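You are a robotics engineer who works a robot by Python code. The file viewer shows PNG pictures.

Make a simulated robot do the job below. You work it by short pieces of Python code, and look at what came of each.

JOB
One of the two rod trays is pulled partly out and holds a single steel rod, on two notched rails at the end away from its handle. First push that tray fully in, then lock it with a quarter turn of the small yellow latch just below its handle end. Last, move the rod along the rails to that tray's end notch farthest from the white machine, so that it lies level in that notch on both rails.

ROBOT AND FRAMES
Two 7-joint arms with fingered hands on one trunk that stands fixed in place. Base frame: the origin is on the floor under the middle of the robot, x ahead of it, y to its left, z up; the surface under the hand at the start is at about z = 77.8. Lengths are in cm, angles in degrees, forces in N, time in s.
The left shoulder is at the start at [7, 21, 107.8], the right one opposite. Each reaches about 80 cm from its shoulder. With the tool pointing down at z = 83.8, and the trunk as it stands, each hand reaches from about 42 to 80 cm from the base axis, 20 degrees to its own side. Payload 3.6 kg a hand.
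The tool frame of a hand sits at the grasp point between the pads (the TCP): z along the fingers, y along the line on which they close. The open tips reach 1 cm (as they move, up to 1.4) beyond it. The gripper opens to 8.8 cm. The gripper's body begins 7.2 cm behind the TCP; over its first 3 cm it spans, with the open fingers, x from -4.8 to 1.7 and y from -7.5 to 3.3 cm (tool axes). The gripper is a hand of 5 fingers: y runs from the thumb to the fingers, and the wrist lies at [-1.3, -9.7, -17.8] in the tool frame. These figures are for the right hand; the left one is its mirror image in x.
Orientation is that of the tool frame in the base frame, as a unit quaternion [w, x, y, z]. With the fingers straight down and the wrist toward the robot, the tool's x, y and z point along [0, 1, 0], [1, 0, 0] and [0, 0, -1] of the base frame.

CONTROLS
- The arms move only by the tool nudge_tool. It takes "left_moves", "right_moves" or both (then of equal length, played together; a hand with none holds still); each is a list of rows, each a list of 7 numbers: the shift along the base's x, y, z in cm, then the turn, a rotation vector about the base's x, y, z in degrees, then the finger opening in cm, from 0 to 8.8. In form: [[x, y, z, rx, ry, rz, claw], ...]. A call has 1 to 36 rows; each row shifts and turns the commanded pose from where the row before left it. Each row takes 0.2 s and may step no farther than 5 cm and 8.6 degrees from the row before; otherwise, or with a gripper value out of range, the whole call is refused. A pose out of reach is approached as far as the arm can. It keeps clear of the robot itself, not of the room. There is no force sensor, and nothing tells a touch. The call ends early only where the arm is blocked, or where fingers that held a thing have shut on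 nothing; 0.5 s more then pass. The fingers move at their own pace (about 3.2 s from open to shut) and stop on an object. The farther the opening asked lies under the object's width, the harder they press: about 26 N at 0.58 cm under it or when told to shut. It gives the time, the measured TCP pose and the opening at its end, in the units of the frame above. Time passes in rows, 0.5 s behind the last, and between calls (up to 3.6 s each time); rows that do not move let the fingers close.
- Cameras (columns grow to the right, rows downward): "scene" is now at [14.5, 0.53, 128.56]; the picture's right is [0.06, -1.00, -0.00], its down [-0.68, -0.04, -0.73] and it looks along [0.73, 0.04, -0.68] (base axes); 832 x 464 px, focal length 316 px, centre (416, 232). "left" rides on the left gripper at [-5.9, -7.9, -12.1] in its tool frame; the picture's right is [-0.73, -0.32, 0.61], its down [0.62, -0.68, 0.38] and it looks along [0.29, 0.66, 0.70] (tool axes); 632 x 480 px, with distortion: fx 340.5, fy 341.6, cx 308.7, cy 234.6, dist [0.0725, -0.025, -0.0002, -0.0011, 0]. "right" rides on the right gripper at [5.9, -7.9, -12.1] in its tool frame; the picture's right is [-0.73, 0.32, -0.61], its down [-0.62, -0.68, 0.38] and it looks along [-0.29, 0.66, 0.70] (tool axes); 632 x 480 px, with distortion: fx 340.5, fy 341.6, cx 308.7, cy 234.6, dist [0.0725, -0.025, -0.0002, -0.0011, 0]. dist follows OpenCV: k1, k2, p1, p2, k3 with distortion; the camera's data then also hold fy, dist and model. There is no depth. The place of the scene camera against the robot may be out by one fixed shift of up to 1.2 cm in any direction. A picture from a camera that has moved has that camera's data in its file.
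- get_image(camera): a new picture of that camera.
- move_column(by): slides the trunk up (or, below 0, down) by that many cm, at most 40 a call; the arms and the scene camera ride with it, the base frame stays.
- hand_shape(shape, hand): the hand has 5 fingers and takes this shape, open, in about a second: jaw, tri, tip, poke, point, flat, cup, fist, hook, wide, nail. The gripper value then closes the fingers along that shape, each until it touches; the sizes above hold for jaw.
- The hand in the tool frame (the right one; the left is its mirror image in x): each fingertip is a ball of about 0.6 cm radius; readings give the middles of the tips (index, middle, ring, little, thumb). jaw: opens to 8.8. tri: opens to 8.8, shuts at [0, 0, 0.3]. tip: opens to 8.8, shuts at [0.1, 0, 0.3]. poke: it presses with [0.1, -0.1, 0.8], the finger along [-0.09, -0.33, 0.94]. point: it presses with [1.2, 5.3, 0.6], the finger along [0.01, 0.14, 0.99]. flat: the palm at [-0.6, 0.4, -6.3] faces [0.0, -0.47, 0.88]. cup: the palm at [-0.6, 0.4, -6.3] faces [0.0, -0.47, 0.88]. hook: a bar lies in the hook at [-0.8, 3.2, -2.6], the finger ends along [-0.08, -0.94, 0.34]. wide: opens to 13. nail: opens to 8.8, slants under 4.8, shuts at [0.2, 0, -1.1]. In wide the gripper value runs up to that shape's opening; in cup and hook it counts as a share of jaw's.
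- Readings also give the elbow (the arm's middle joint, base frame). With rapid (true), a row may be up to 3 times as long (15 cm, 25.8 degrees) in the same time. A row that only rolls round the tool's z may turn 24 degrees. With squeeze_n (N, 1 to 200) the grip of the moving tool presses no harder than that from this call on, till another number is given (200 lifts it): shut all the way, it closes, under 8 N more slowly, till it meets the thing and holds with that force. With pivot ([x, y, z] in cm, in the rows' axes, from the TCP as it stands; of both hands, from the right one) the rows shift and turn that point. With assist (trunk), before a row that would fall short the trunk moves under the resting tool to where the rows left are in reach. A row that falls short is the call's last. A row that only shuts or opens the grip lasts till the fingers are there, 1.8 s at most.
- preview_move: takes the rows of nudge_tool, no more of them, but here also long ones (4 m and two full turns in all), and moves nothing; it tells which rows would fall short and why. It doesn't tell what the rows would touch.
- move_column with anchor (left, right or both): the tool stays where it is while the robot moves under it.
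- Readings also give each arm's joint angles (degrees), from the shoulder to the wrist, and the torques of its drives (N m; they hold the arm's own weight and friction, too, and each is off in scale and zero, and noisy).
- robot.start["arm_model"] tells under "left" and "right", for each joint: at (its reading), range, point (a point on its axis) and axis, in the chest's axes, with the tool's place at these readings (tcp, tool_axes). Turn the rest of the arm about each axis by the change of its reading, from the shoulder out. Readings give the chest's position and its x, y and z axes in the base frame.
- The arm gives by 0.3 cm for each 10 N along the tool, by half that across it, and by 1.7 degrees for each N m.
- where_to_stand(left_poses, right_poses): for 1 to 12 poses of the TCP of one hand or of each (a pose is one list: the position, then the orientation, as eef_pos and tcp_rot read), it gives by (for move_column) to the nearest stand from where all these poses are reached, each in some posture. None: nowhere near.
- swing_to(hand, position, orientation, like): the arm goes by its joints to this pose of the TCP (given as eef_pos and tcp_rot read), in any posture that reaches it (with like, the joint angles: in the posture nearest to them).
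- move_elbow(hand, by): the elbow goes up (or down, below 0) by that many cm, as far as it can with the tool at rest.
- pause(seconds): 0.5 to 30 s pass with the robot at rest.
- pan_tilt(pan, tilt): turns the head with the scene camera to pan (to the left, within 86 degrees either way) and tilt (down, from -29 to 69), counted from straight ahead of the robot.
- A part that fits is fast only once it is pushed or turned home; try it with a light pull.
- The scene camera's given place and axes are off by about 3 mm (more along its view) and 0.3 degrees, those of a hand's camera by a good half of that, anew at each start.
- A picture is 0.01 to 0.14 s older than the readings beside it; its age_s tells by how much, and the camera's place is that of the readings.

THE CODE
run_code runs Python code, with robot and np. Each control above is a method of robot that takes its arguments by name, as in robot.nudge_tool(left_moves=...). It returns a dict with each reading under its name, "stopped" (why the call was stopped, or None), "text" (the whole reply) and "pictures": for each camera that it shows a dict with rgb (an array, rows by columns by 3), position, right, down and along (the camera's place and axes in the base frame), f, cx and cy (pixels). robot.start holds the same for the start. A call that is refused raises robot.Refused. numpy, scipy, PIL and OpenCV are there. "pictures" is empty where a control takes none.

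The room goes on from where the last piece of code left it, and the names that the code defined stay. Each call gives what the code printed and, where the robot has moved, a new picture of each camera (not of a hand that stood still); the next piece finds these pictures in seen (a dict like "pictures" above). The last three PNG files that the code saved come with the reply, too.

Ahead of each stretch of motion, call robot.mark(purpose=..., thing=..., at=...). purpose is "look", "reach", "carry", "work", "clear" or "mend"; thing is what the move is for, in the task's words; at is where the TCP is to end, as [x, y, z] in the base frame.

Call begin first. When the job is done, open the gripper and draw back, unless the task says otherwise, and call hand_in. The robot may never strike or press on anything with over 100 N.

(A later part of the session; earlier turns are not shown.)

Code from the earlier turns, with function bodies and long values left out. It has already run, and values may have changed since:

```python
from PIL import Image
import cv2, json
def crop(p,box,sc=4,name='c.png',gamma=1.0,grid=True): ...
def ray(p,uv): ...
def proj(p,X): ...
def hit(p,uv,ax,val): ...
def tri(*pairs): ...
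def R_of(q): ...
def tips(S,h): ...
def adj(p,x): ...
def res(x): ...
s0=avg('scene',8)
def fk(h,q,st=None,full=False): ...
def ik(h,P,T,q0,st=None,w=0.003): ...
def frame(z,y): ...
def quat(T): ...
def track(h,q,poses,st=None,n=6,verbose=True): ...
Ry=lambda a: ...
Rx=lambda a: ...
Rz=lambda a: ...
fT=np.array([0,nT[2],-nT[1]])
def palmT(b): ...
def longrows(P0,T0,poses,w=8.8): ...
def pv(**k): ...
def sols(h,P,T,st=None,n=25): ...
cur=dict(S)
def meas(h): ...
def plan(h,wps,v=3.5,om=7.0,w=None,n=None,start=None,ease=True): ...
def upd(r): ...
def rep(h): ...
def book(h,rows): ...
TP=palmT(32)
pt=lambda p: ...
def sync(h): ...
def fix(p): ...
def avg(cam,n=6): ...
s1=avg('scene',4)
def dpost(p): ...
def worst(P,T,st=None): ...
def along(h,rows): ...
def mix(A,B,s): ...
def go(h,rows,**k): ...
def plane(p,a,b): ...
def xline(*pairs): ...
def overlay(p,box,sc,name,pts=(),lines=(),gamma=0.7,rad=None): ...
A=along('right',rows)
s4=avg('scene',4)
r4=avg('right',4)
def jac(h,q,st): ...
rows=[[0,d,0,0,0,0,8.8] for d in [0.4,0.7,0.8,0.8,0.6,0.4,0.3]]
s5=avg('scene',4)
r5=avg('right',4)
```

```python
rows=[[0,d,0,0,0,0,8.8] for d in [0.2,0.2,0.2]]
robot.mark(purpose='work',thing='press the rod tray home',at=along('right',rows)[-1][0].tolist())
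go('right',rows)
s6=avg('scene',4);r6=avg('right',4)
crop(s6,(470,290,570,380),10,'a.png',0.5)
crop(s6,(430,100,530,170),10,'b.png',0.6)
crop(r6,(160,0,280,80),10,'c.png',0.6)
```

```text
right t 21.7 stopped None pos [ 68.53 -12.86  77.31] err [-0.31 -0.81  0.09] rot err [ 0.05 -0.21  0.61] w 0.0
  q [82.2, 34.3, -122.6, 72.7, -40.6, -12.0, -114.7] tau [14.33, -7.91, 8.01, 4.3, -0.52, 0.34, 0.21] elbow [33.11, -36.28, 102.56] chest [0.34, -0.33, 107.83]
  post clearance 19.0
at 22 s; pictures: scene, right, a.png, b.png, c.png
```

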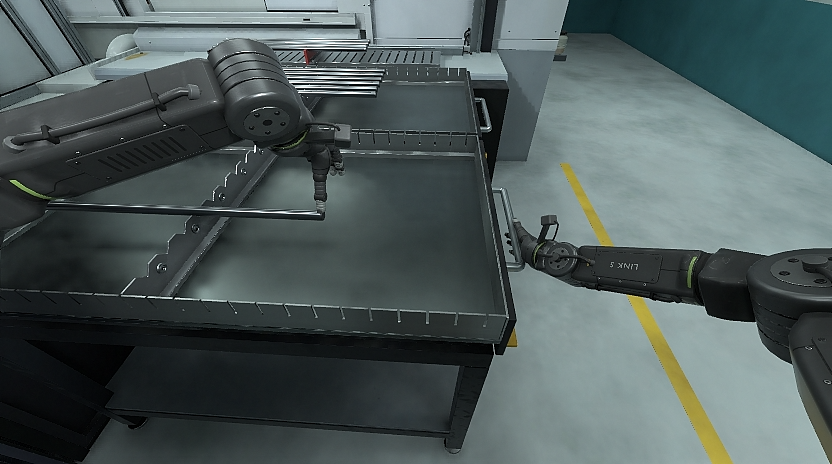

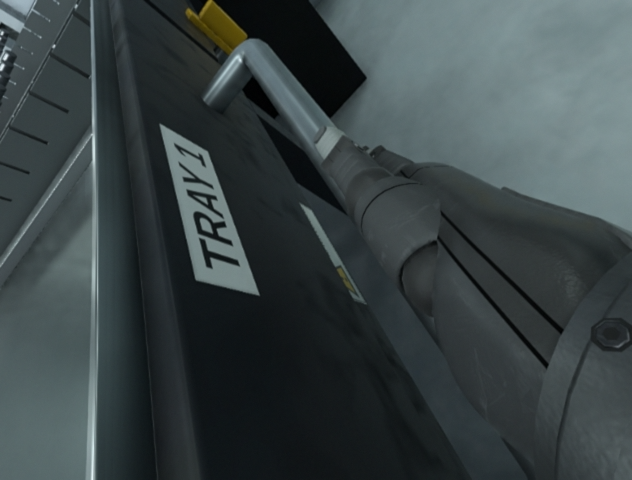

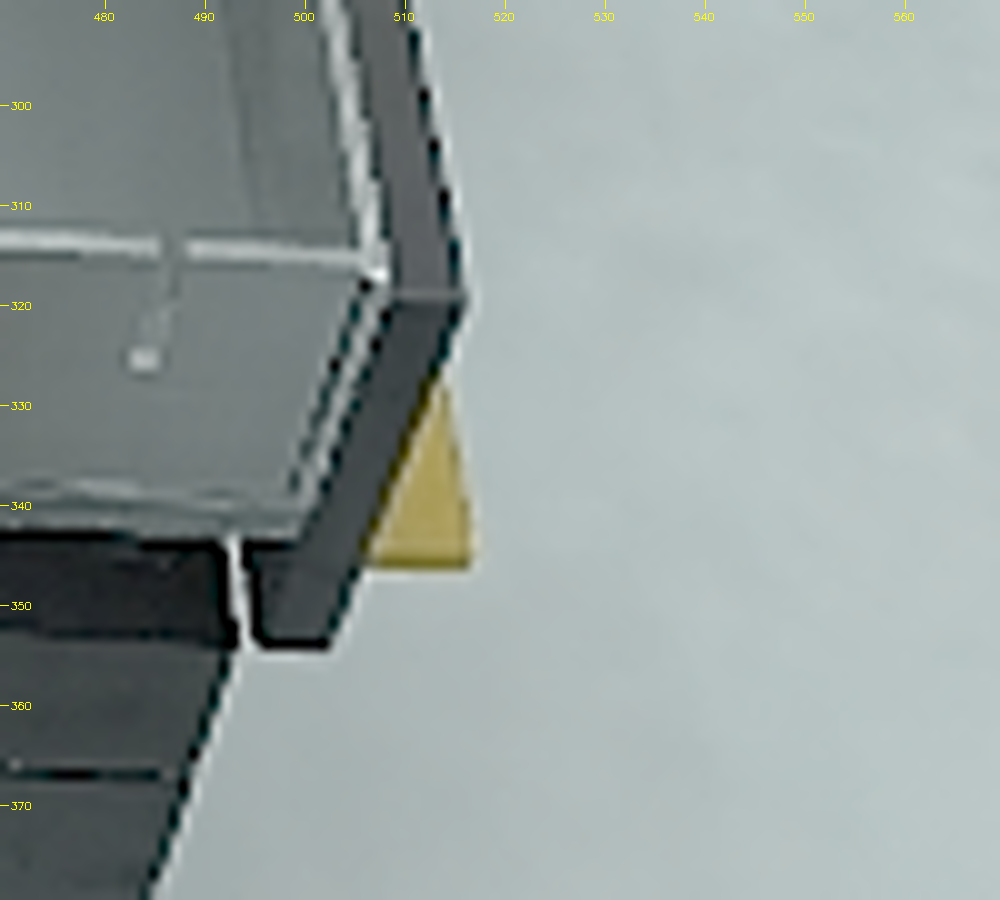

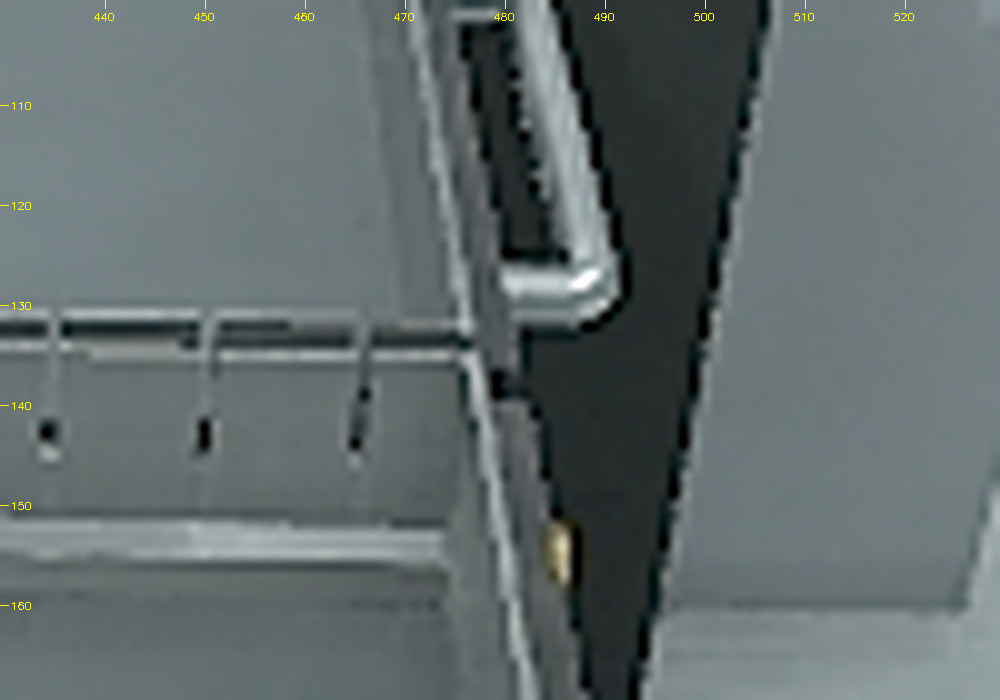

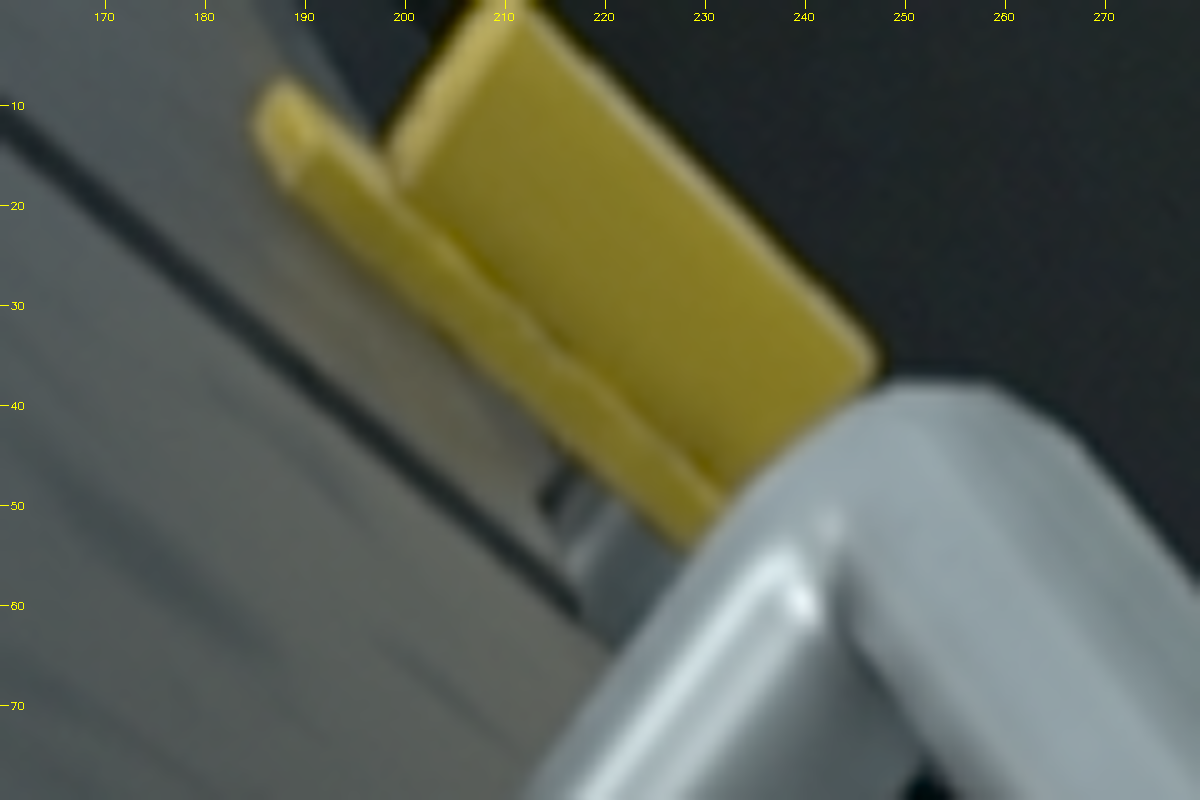

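```python
rows=[[0,d,0,0,0,0,8.8] for d in [0.2,0.2]]
robot.mark(purpose='work',thing='press the rod tray home',at=along('right',rows)[-1][0].tolist())
go('right',rows)
s7=avg('scene',6);r7=avg('right',4)
crop(s7,(470,290,570,380),10,'a.png',0.5)
crop(r7,(160,0,280,80),10,'c.png',0.6)
def shift(a,b,box):
    x0,y0,x1,y1=box
    A=a['rgb'][y0:y1,x0:x1].mean(2).astype(np.float32);B=b['rgb'][y0:y1,x0:x1].mean(2).astype(np.float32)
    W=np.eye(2,3,dtype=np.float32)
    return cv2.findTransformECC(A,B,W,cv2.MOTION_TRANSLATION,(3,200,1e-7),None,3)[1][:,2]
for a,b in((s5,s6),(s6,s7)): print('tray',shift(a,b,(380,300,500,330)),'frame',shift(a,b,(430,370,500,460)))
```

```text
right t 22.8 stopped None pos [ 68.45 -12.96  77.29] err [-0.39 -1.31  0.07] rot err [ 0.21 -0.65  0.9 ] w 8.06
  q [82.1, 34.5, -122.3, 73.0, -41.3, -11.9, -114.7] tau [13.76, -11.23, 8.9, 7.72, -0.77, 0.87, 0.18] elbow [33.25, -36.42, 102.62] chest [0.38, -0.46, 107.9]
  post clearance 19.0
tray [-1.8  -0.19] frame [-0.14 -0.07]
tray [-0.63  0.22] frame [-0.17 -0.06]
at 23 s; pictures: scene, right, a.png, c.png
```

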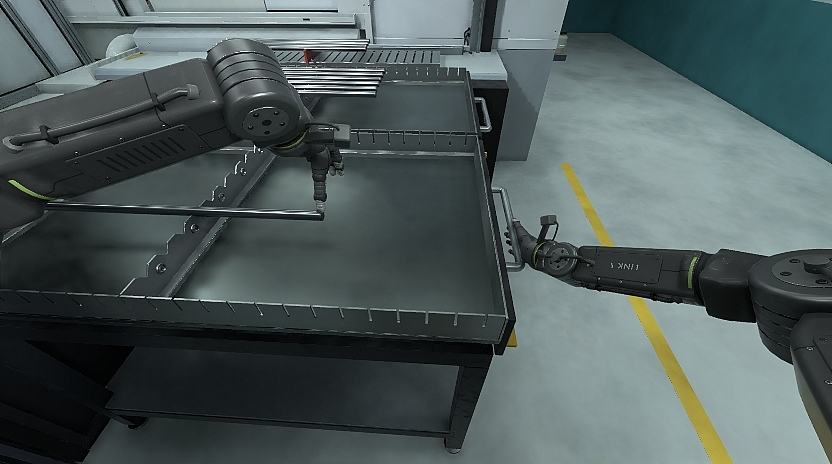

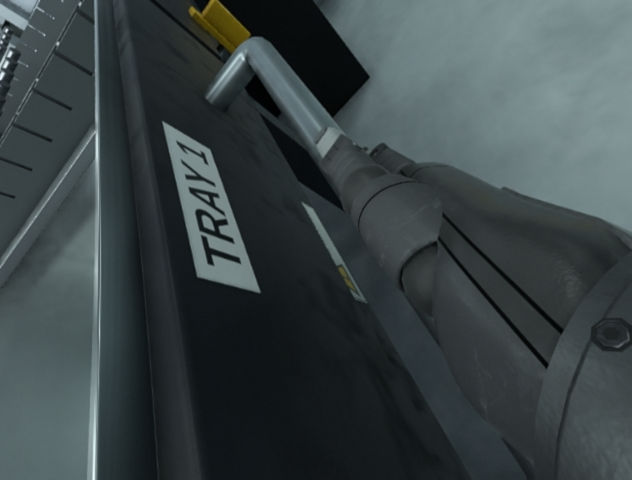

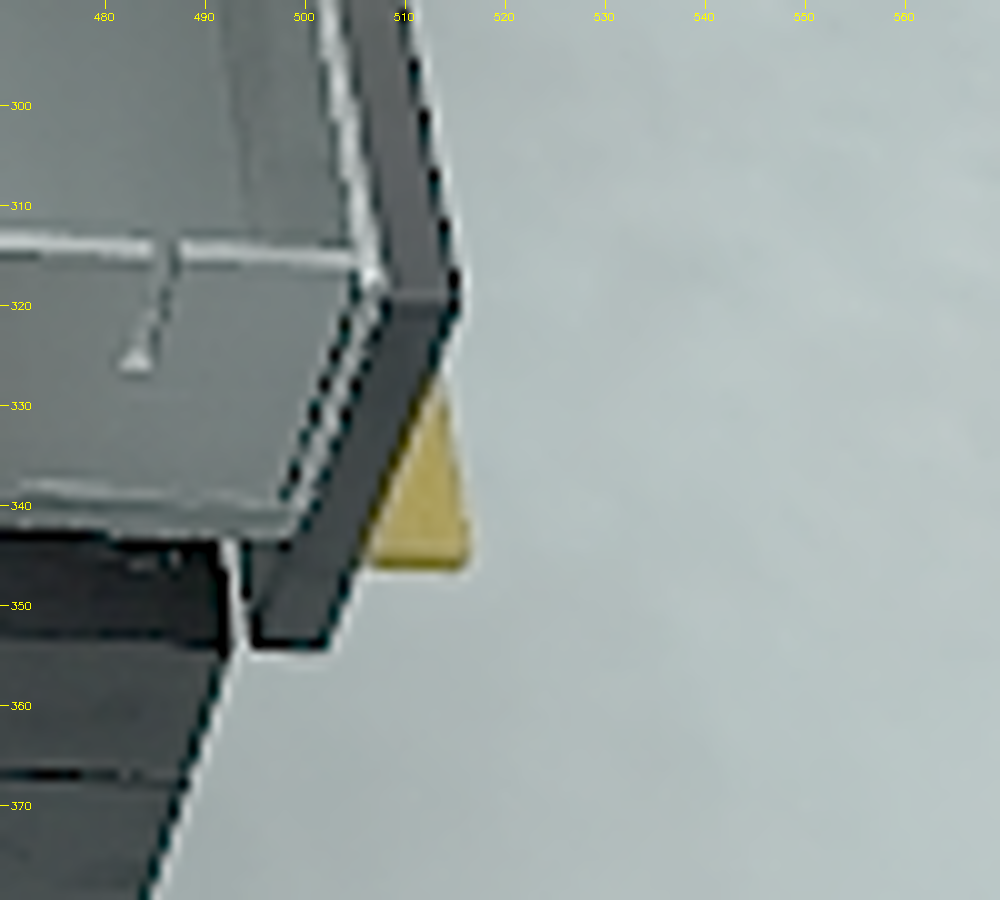

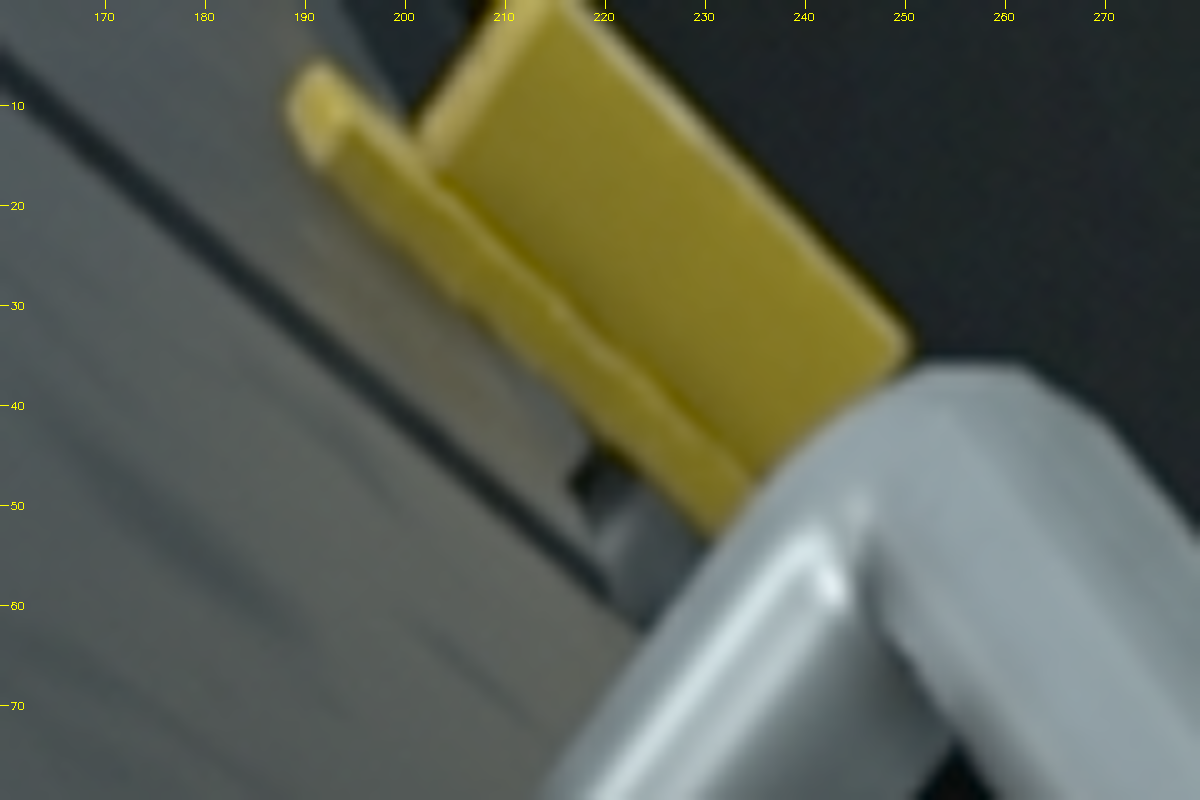

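```python
for x in (108,111,114):
    print(x,[hit(r6,uv,0,x)[1:] for uv in [(187,11),(199,15),(211,-2),(247.5,35),(216,54),(213,50)]], hit(s6,(486.5,154),0,x)[1:])
for z in (66,68,69,70,71):
    print(z,hit(s7,(516.5,345),2,z),hit(s7,(513.3,327.5),2,z),hit(s0,(504.5,347),2,z+0.6),hit(s1,(246.5,440),2,z))
print([hit(s7,uv,0,42.1) for uv in [(515.5,319.5),(508,319.5),(502,354.5),(494.5,354.5)]])
crop(r7,(280,180,400,320),8,'a.png',0.7)
crop(r7,(160,0,300,130),8,'b.png',0.5)
```

```text
108 [array([-14.7 ,  76.35]), array([-15.28,  75.16]), array([-17.54,  75.11]), array([-17.51,  69.62]), array([-13.2,  71.3]), array([-13.33,  71.84])] [-16.02  76.64]
111 [array([-14.37,  75.55]), array([-14.98,  74.3 ]), array([-17.38,  74.24]), array([-17.35,  68.4 ]), array([-12.77,  70.18]), array([-12.91,  70.76])] [-16.57  74.98]
114 [array([-14.03,  74.76]), array([-14.67,  73.43]), array([-17.22,  73.37]), array([-17.19,  67.18]), array([-12.33,  69.07]), array([-12.48,  69.69])] [-17.13  73.32]
66 [ 47.46 -17.68  66.  ] [ 51.52 -17.68  66.  ] [ 46.34 -14.76  66.6 ] [ 48.72 -17.91  66.  ]
68 [ 46.4  -17.08  68.  ] [ 50.33 -17.08  68.  ] [ 45.29 -14.23  68.6 ] [ 47.52 -17.6   68.  ]
69 [ 45.87 -16.78  69.  ] [ 49.73 -16.78  69.  ] [ 44.77 -13.97  69.6 ] [ 46.91 -17.45  69.  ]
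70 [ 45.33 -16.48  70.  ] [ 49.14 -16.48  70.  ] [ 44.25 -13.7   70.6 ] [ 46.31 -17.3   70.  ]
71 [ 44.8  -16.18  71.  ] [ 48.54 -16.18  71.  ] [ 43.73 -13.44  71.6 ] [ 45.71 -17.14  71.  ]
[array([ 42.1 , -12.79,  84.22]), array([ 42.1 , -11.64,  84.12]), array([ 42.1 , -12.82,  72.28]), array([ 42.1 , -11.47,  72.12])]
at 23 s; pictures: a.png, b.png
```

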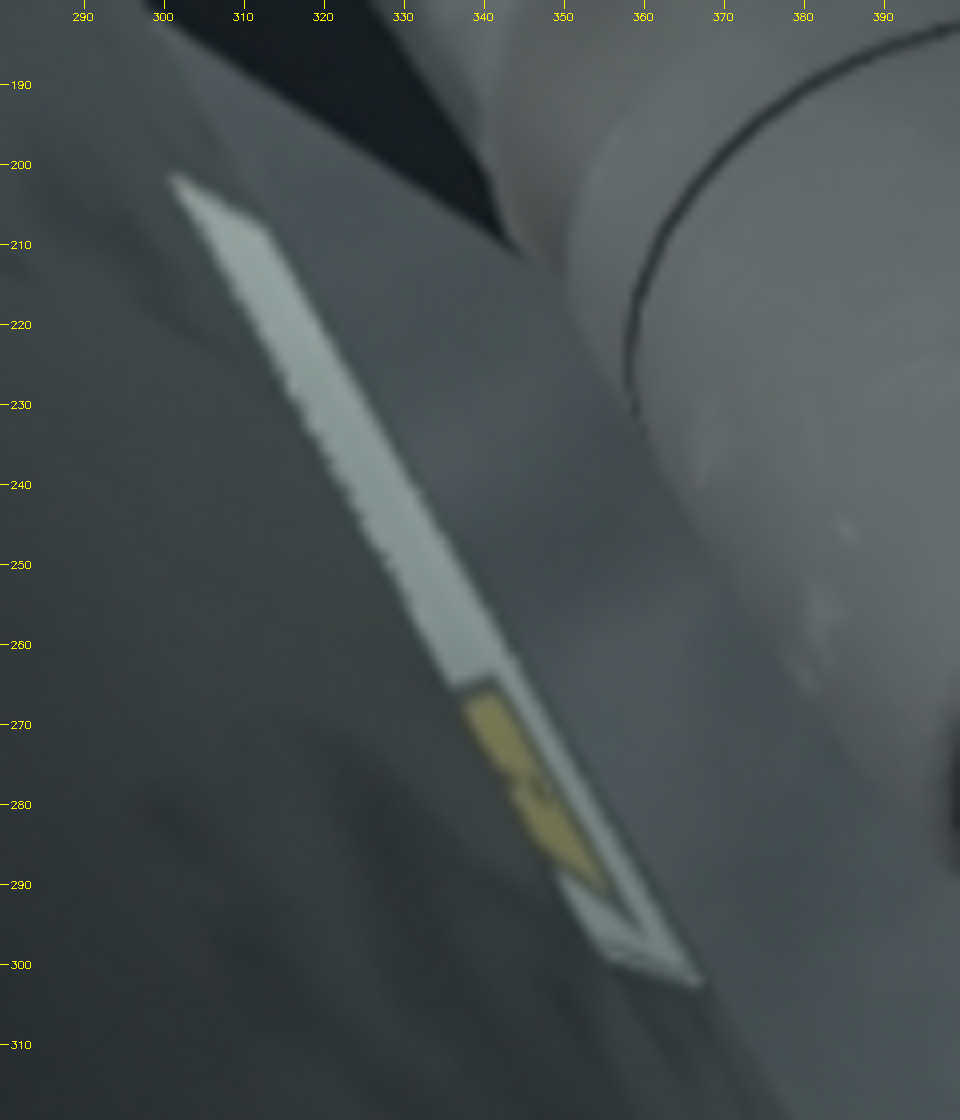

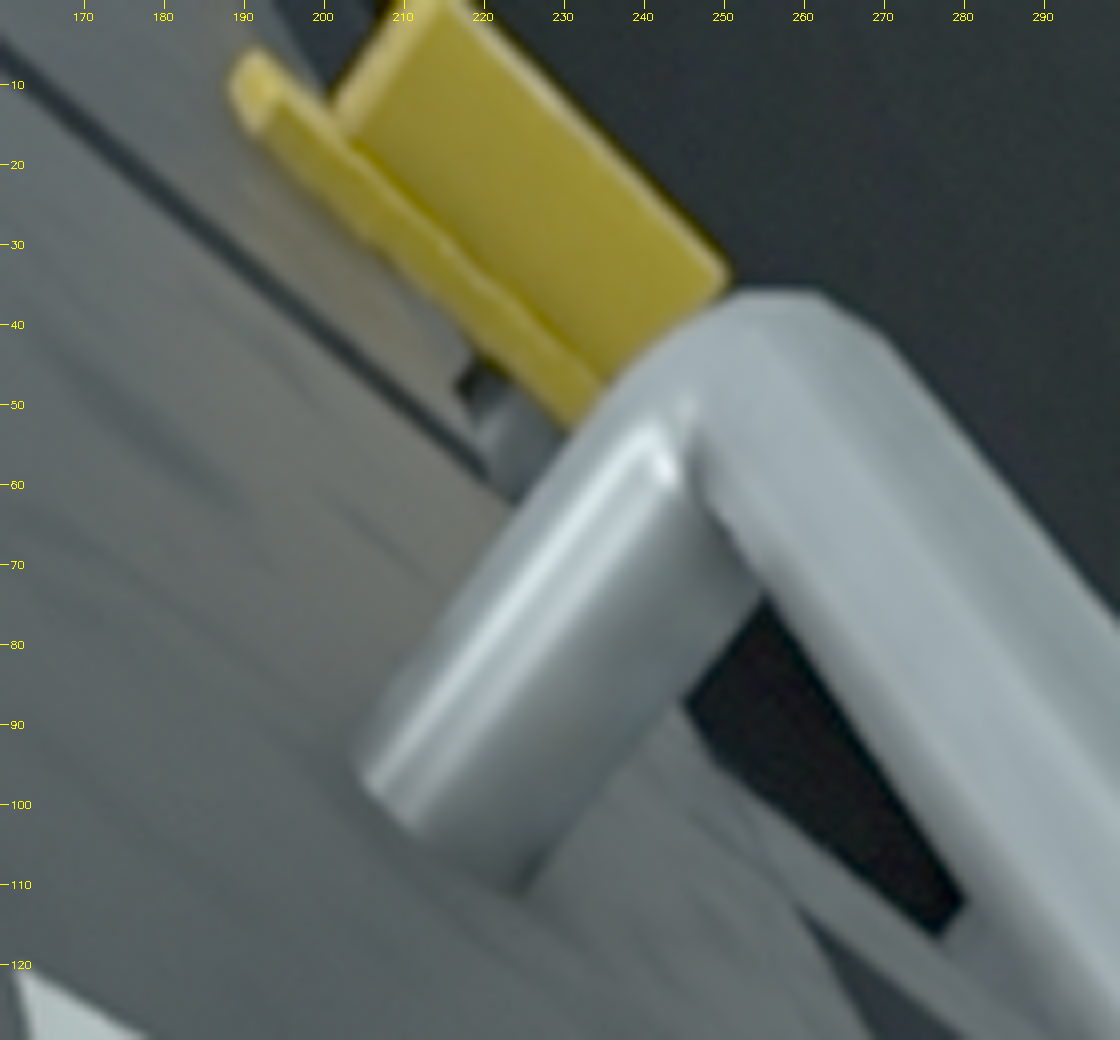

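```python
def sim(h,rows,q=None,show=True):
    q=np.array(cur[h+'_joint angles']) if q is None else q;out=[]
    for P,T in along(h,rows):
        q,e=ik(h,P,T,q,cur);pts=fk(h,q,cur,True)[2];out.append((q,e,pts))
        if show: print(P.round(1),q.round(0),'%.1f'%e,'elb',pts[3].round(0),'wr',pts[5].round(0),'post %.1f worst %.1f'%(dpost(pts[3]),worst(P,T)[0]) if h=='right' else '')
    return out
pk=np.array([0.1,-0.1,0.8]);pd=np.array([-0.09,-0.33,0.94])
def pokeT(b,d=(0,1,0)):
    f=np.array([np.cos(np.radians(b)),0,-np.sin(np.radians(b))])
    return frame(d,f)@frame(pd,fT).T
TL_=pokeT(88)
print(TL_)
Ppre=np.array([47.5,-20.5,66])-TL_@pk
rows=plan('right',[([68,-16.5,76.8],TP),(Ppre,TL_)],v=2.6,om=6)
print(len(rows),pv(right_moves=rows));o=sim('right',rows)
print('cam',[ (P+T@[5.9,-7.9,-12.1]).round(0).tolist() for P,T in along('right',rows)])
```

```text
[[ 1.   -0.01  0.09]
 [-0.09 -0.33  0.94]
 [ 0.02 -0.94 -0.33]]
14 every row is in reach
[ 68.8 -12.6  77.2] [  83.   33. -124.   71.  -39.  -12. -115.] 0.0 elb [ 34. -36. 103.] wr [ 54. -24.  85.] post 19.7 worst 15.4
[ 68.5 -14.8  77.1] [  81.   36. -120.   72.  -43.  -10. -114.] 0.0 elb [ 33. -38. 102.] wr [ 53. -26.  85.] post 17.8 worst 14.1
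[ 68.  -16.6  76.8] [  78.   39. -116.   72.  -46.   -8. -114.] 0.0 elb [ 32. -39. 101.] wr [ 53. -28.  85.] post 16.1 worst 12.9
[ 67.2 -17.4  76.4] [  81.   40. -119.   73.  -44.   -3. -112.] 0.0 elb [ 32. -39. 102.] wr [ 53. -29.  86.] post 15.7 worst 12.2
[ 66.1 -18.2  75.8] [  83.   41. -121.   74.  -42.    2. -110.] 0.0 elb [ 31. -40. 103.] wr [ 53. -30.  86.] post 15.3 worst 11.6
[ 64.8 -18.9  75.1] [  84.   42. -124.   75.  -40.    6. -108.] 0.0 elb [ 31. -40. 104.] wr [ 53. -31.  86.] post 14.8 worst 10.8
[ 63.1 -19.5  74.3] [  86.   43. -125.   76.  -39.   10. -106.] 0.0 elb [ 31. -41. 104.] wr [ 52. -31.  87.] post 14.2 worst 10.0
[ 61.2 -20.1  73.3] [  86.   45. -127.   77.  -38.   14. -104.] 0.0 elb [ 30. -41. 104.] wr [ 51. -32.  86.] post 13.6 worst 9.0
[ 59.  -20.5  72.2] [  87.   46. -129.   79.  -37.   18. -102.] 0.0 elb [ 30. -42. 105.] wr [ 51. -33.  86.] post 12.9 worst 8.1
[ 56.6 -20.8  70.9] [  87.   47. -130.   80.  -36.   21. -101.] 0.0 elb [ 29. -42. 105.] wr [ 49. -33.  85.] post 12.2 worst 7.1
[ 53.9 -21.1  69.5] [  86.   48. -132.   82.  -35.   23.  -99.] 0.0 elb [ 29. -43. 104.] wr [ 48. -34.  84.] post 11.5 worst 6.0
[ 50.9 -21.2  68. ] [  85.   49. -133.   84.  -34.   26.  -98.] 0.0 elb [ 28. -43. 104.] wr [ 47. -34.  83.] post 10.8 worst 5.1
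[ 48.5 -21.3  66.8] [  84.   50. -134.   85.  -33.   27.  -98.] 0.0 elb [ 28. -44. 104.] wr [ 45. -35.  82.] post 10.3 worst 4.4
[ 47.3 -21.3  66.2] [  84.   51. -134.   86.  -33.   28.  -98.] 0.0 elb [ 28. -44. 103.] wr [ 45. -35.  81.] post 10.0 worst 4.1
cam [[61.0, -20.0, 89.0], [61.0, -22.0, 89.0], [60.0, -24.0, 89.0], [61.0, -25.0, 89.0], [61.0, -26.0, 89.0], [61.0, -27.0, 88.0], [60.0, -27.0, 88.0], [60.0, -28.0, 87.0], [59.0, -29.0, 85.0], [58.0, -29.0, 84.0], [56.0, -30.0, 82.0], [54.0, -30.0, 80.0], [53.0, -30.0, 79.0], [52.0, -31.0, 78.0]]
at 23 s; pictures: scene
```

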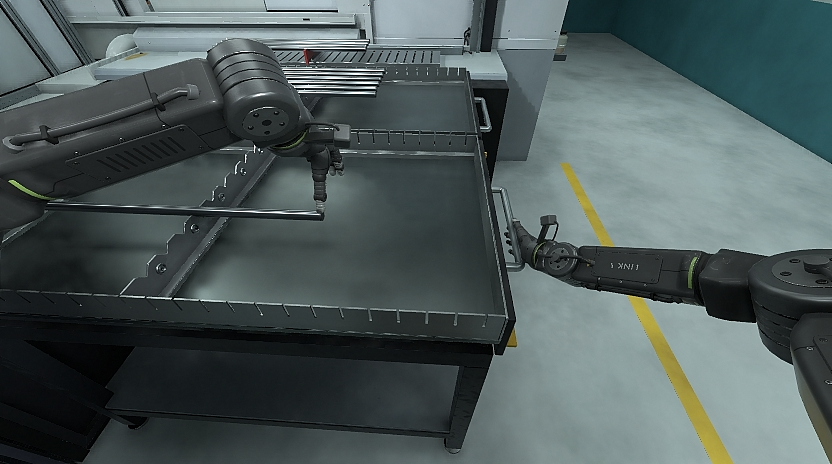

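```python
TL_=pokeT(90)
rows=plan('right',[([68,-16.5,76.8],TP),([54,-21.3,69],TL_)],v=2.4,om=6.5)
wm=min(worst(*a)[0] for a in along('right',rows));t=pv(right_moves=rows);print(len(rows),t,wm)
if wm>6.8 and t.startswith('every'):
    robot.mark(purpose='reach',thing='the small yellow latch',at=[54,-21.3,69])
    r=go('right',rows)
    if not r['stopped']:
        upd(robot.hand_shape(shape='poke',hand='right'));print(cur['right_fingertips'],cur['right_width']);print(tips(cur,'right'))
        s8=avg('scene',6);r8=avg('right',4)
        crop(r8,(0,0,632,480),2,'a.png',0.6)
        crop(s8,(470,240,630,380),7,'b.png',0.6)
```

```text
14 every row is in reach 9.2
right t 26.3 stopped None pos [ 53.85 -21.47  69.04] err [-0.15 -0.17  0.04] rot err [0.07 0.05 0.  ] w 0.01
  q [82.0, 45.4, -125.7, 71.0, -33.9, 42.2, -94.5] tau [12.66, 1.28, 3.91, -0.97, 0.17, 0.07, 0.13] elbow [29.62, -41.14, 103.13] chest [0.24, -0.05, 107.81]
  post clearance 13.1
[[0.19, 0.52, 0.43], [-0.66, -0.34, -3.83], [-2.03, -0.61, -4.29], [-3.19, -0.71, -4.49], [1.07, 0.24, -3.2]] 0.01
[[ 54.02 -21.15  68.51]
 [ 52.87 -24.8   70.75]
 [ 51.48 -25.02  71.18]
 [ 50.32 -25.07  71.35]
 [ 54.62 -24.55  69.97]]
at 27 s; pictures: scene, right, a.png, b.png
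```

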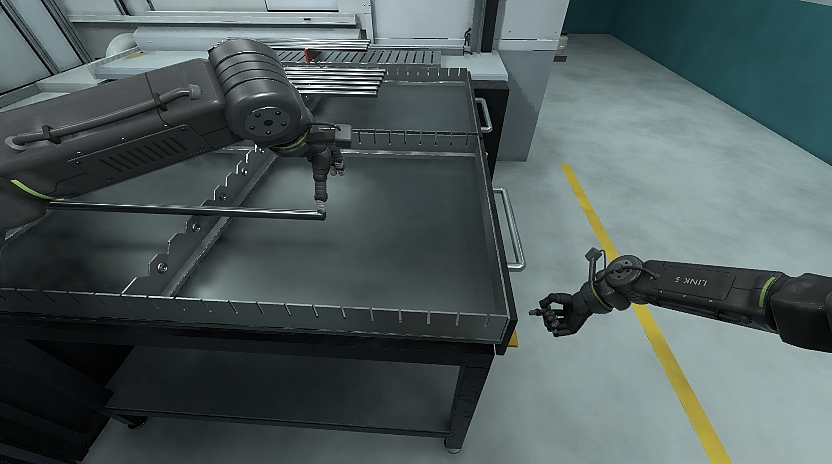

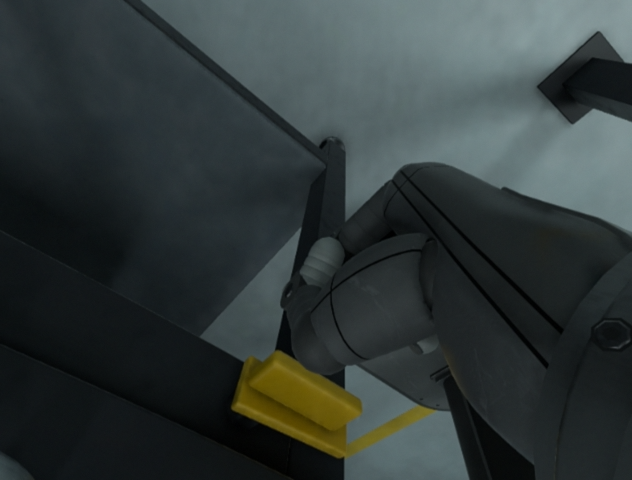

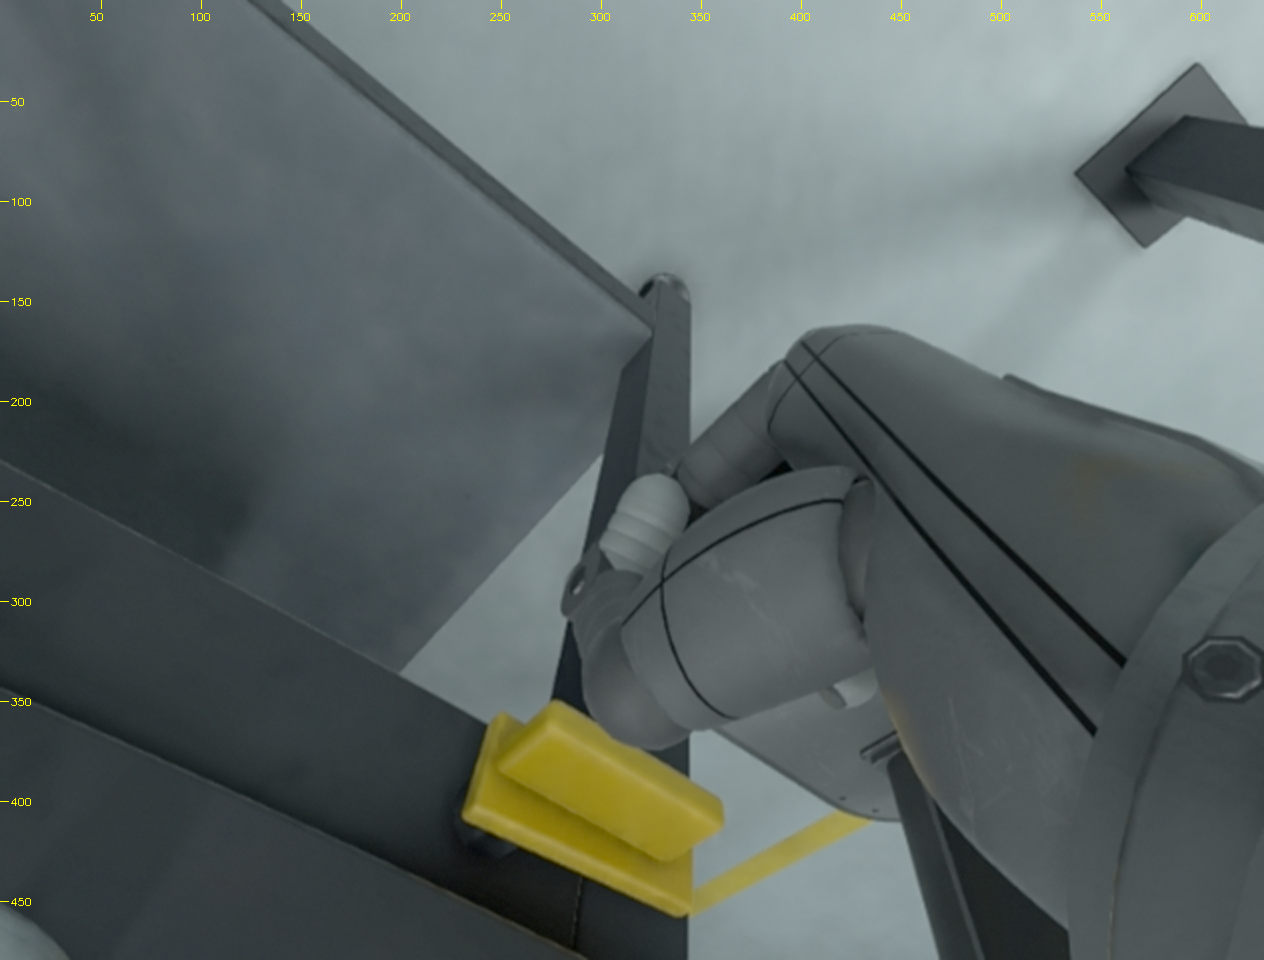

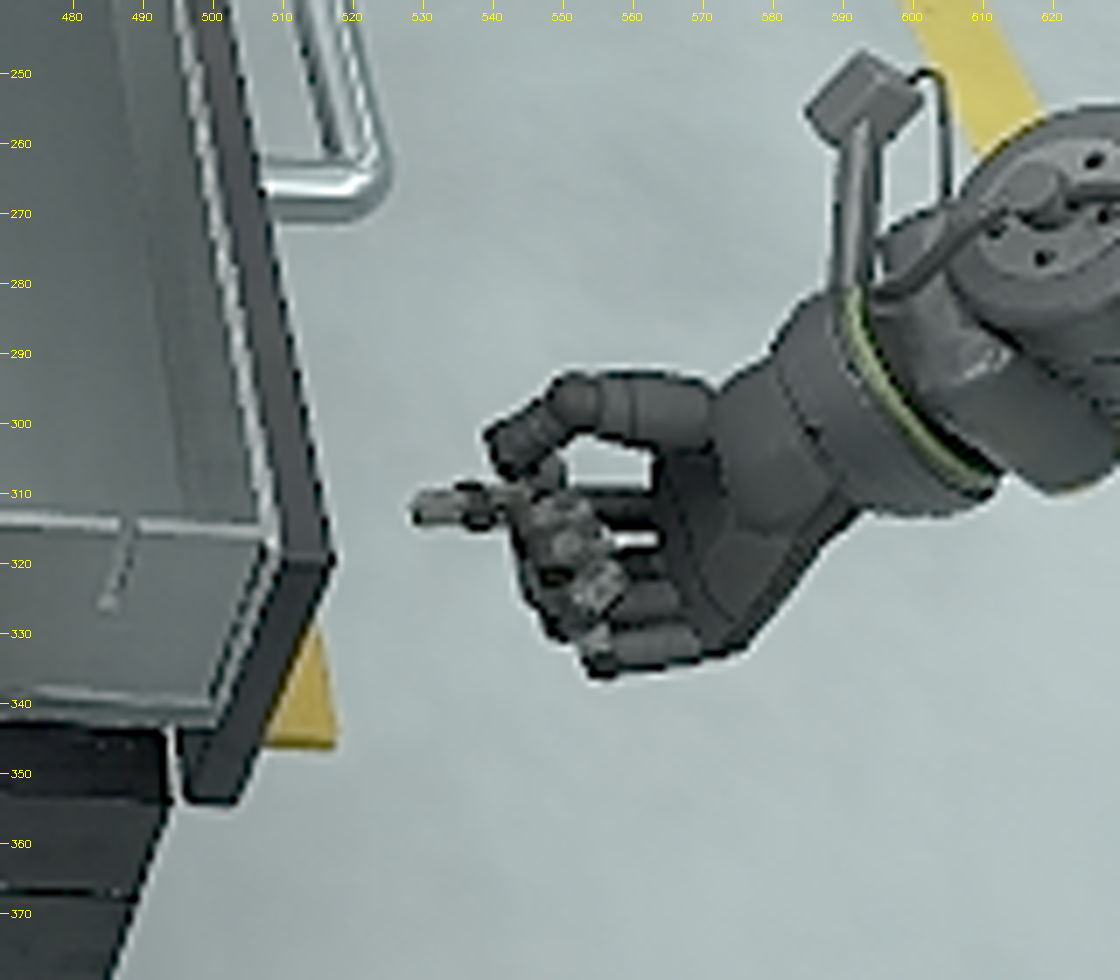

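```python
crop(r8,(215,335,375,470),8,'a.png',0.55)
overlay(r8,(250,200,420,390),6,'b.png',pts=tips(cur,'right'),rad=0.6,gamma=0.55)
overlay(s8,(500,280,580,355),14,'c.png',pts=tips(cur,'right'),rad=0.6,gamma=0.55)
print('wing near outer top',tri((s8,(518,345)),(r8,(361,412))))
print('wing far outer top',tri((s8,(514.5,326)),(r8,(275,365))))
print('cam near top outer',tri((s0,(504.7,347)),(r8,(345,453))))
print('thumb IP',tri((s8,(541,301)),(r8,(289,295))))
print('post foot',[hit(r8,uv,2,0.5) for uv in [(563,85),(593,57),(572,98)]])
```

```text
wing near outer top (array([ 45.93, -16.98,  68.81]), [0.07, 0.07])
wing far outer top (array([ 51.07, -16.76,  68.31]), [0.61, 0.61])
cam near top outer (array([ 44.71, -14.12,  69.53]), [0.14, 0.14])
thumb IP (array([ 55.12, -22.99,  71.13]), [0.1, 0.1])
post foot [array([ 17.33, -48.42,   0.5 ]), array([ 17.63, -54.35,   0.5 ]), array([ 13.79, -48.12,   0.5 ])]
at 27 s; pictures: a.png, b.png, c.png
```

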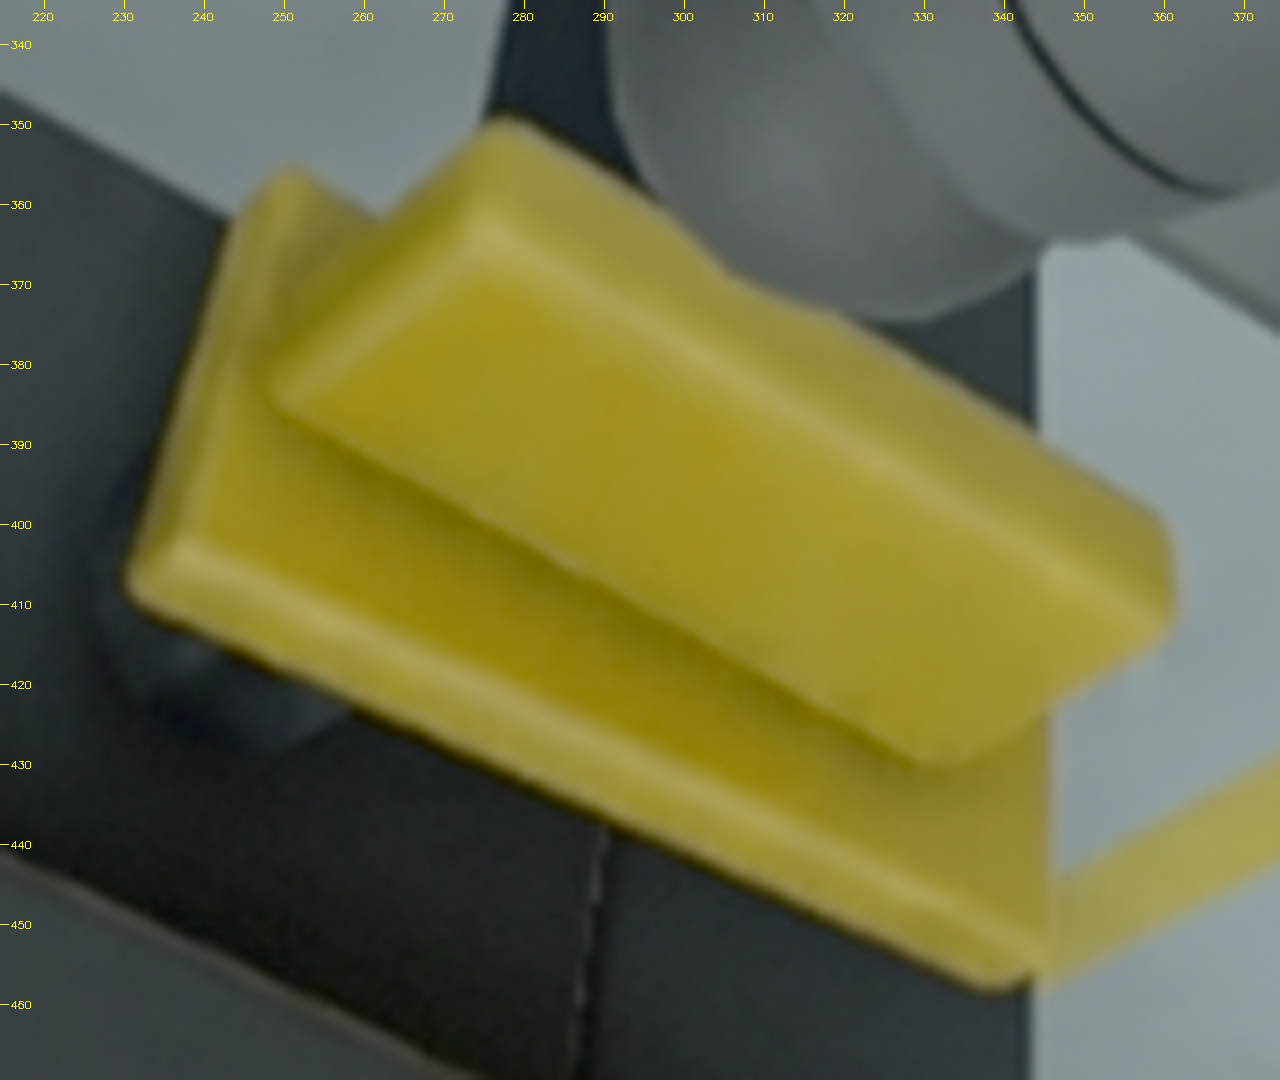

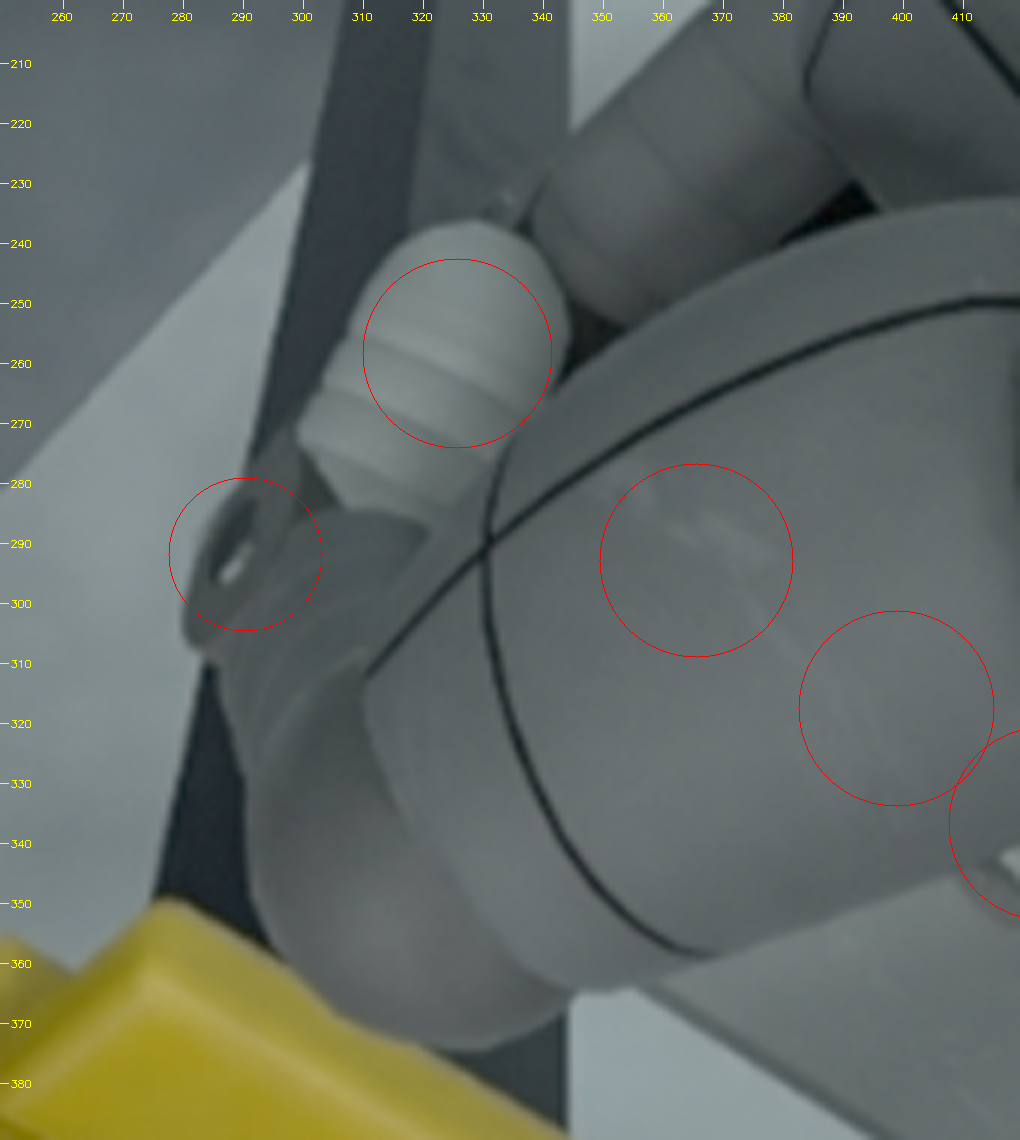

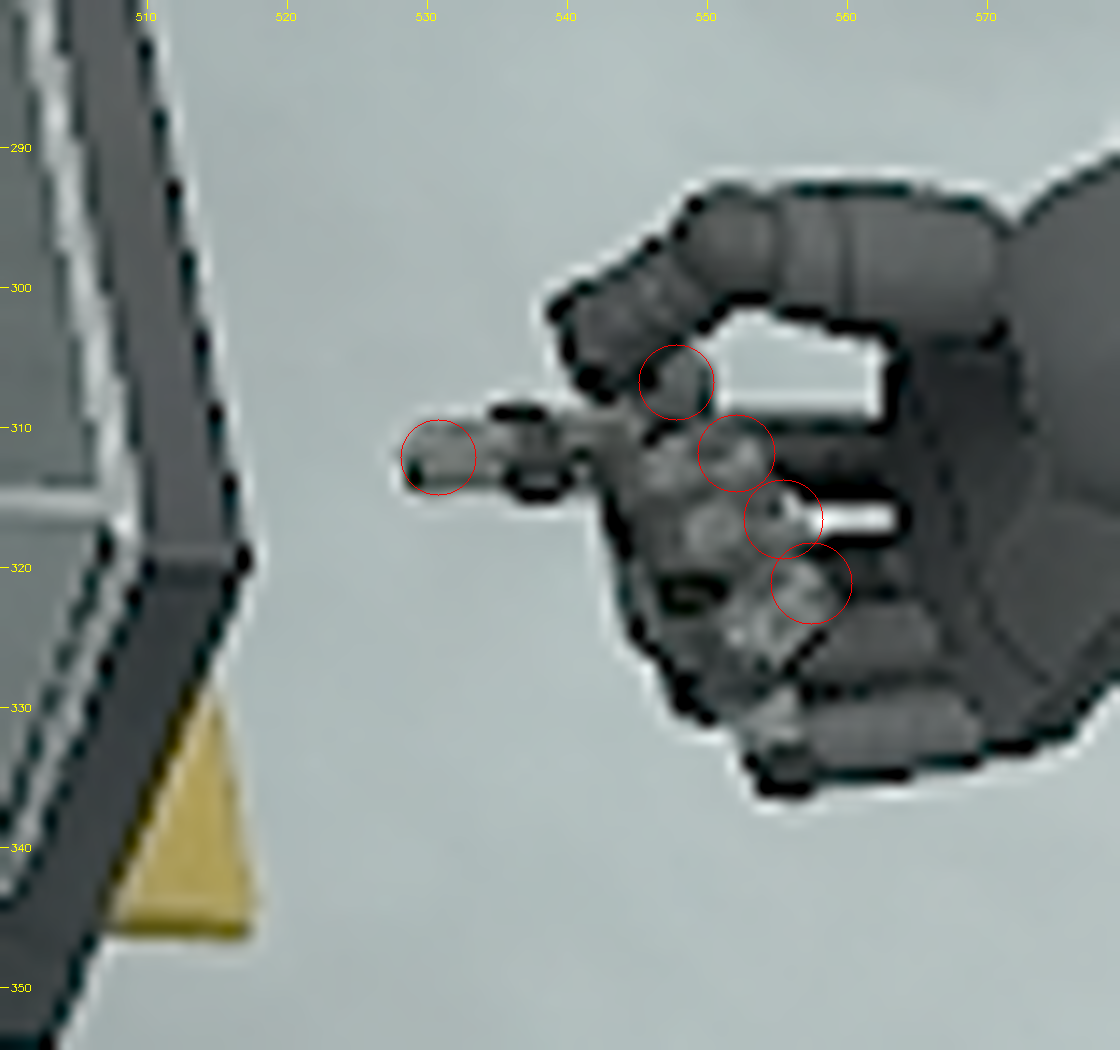

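```python
zt=68.8
print([hit(r8,uv,2,zt) for uv in [(274.5,362.5),(248,384),(332,432),(362,412)]])
print('wing outer face bottom',[hit(r8,uv,1,-17.0) for uv in [(277.5,348),(361,399)]])
yc=hit(r8,(290,408),2,zt)[1];print('cam face y',yc)
print('cam',[hit(r8,uv,1,yc) for uv in [(237.5,402.5),(251.5,355),(346,453)]])
for name,(cx,cz,rr) in (('a.png',(50.55,68.4,1.3)),):
    th=np.linspace(0,2*np.pi,25);L=[]
    for y in (-11.3,-13.8):
        C=np.stack([cx+rr*np.cos(th),y+0*th,cz+rr*np.sin(th)],1);L+=list(zip(C[:-1],C[1:]))
    q=dict(r8);q['rgb']=np.clip(r8['rgb']*5,0,255)
    overlay(q,(205,345,305,450),10,name,lines=L,gamma=0.7)
```

```text
[array([ 51.87, -16.92,  68.8 ]), array([ 51.91, -14.4 ,  68.8 ]), array([ 45.71, -14.29,  68.8 ]), array([ 45.83, -17.07,  68.8 ])]
wing outer face bottom [array([ 51.92, -17.  ,  67.94]), array([ 45.8 , -17.  ,  67.98])]
cam face y -14.332897405066088
cam [array([ 52.18, -14.33,  69.96]), array([ 52.16, -14.33,  66.97]), array([ 44.64, -14.33,  69.56])]
at 27 s; pictures: a.png
```

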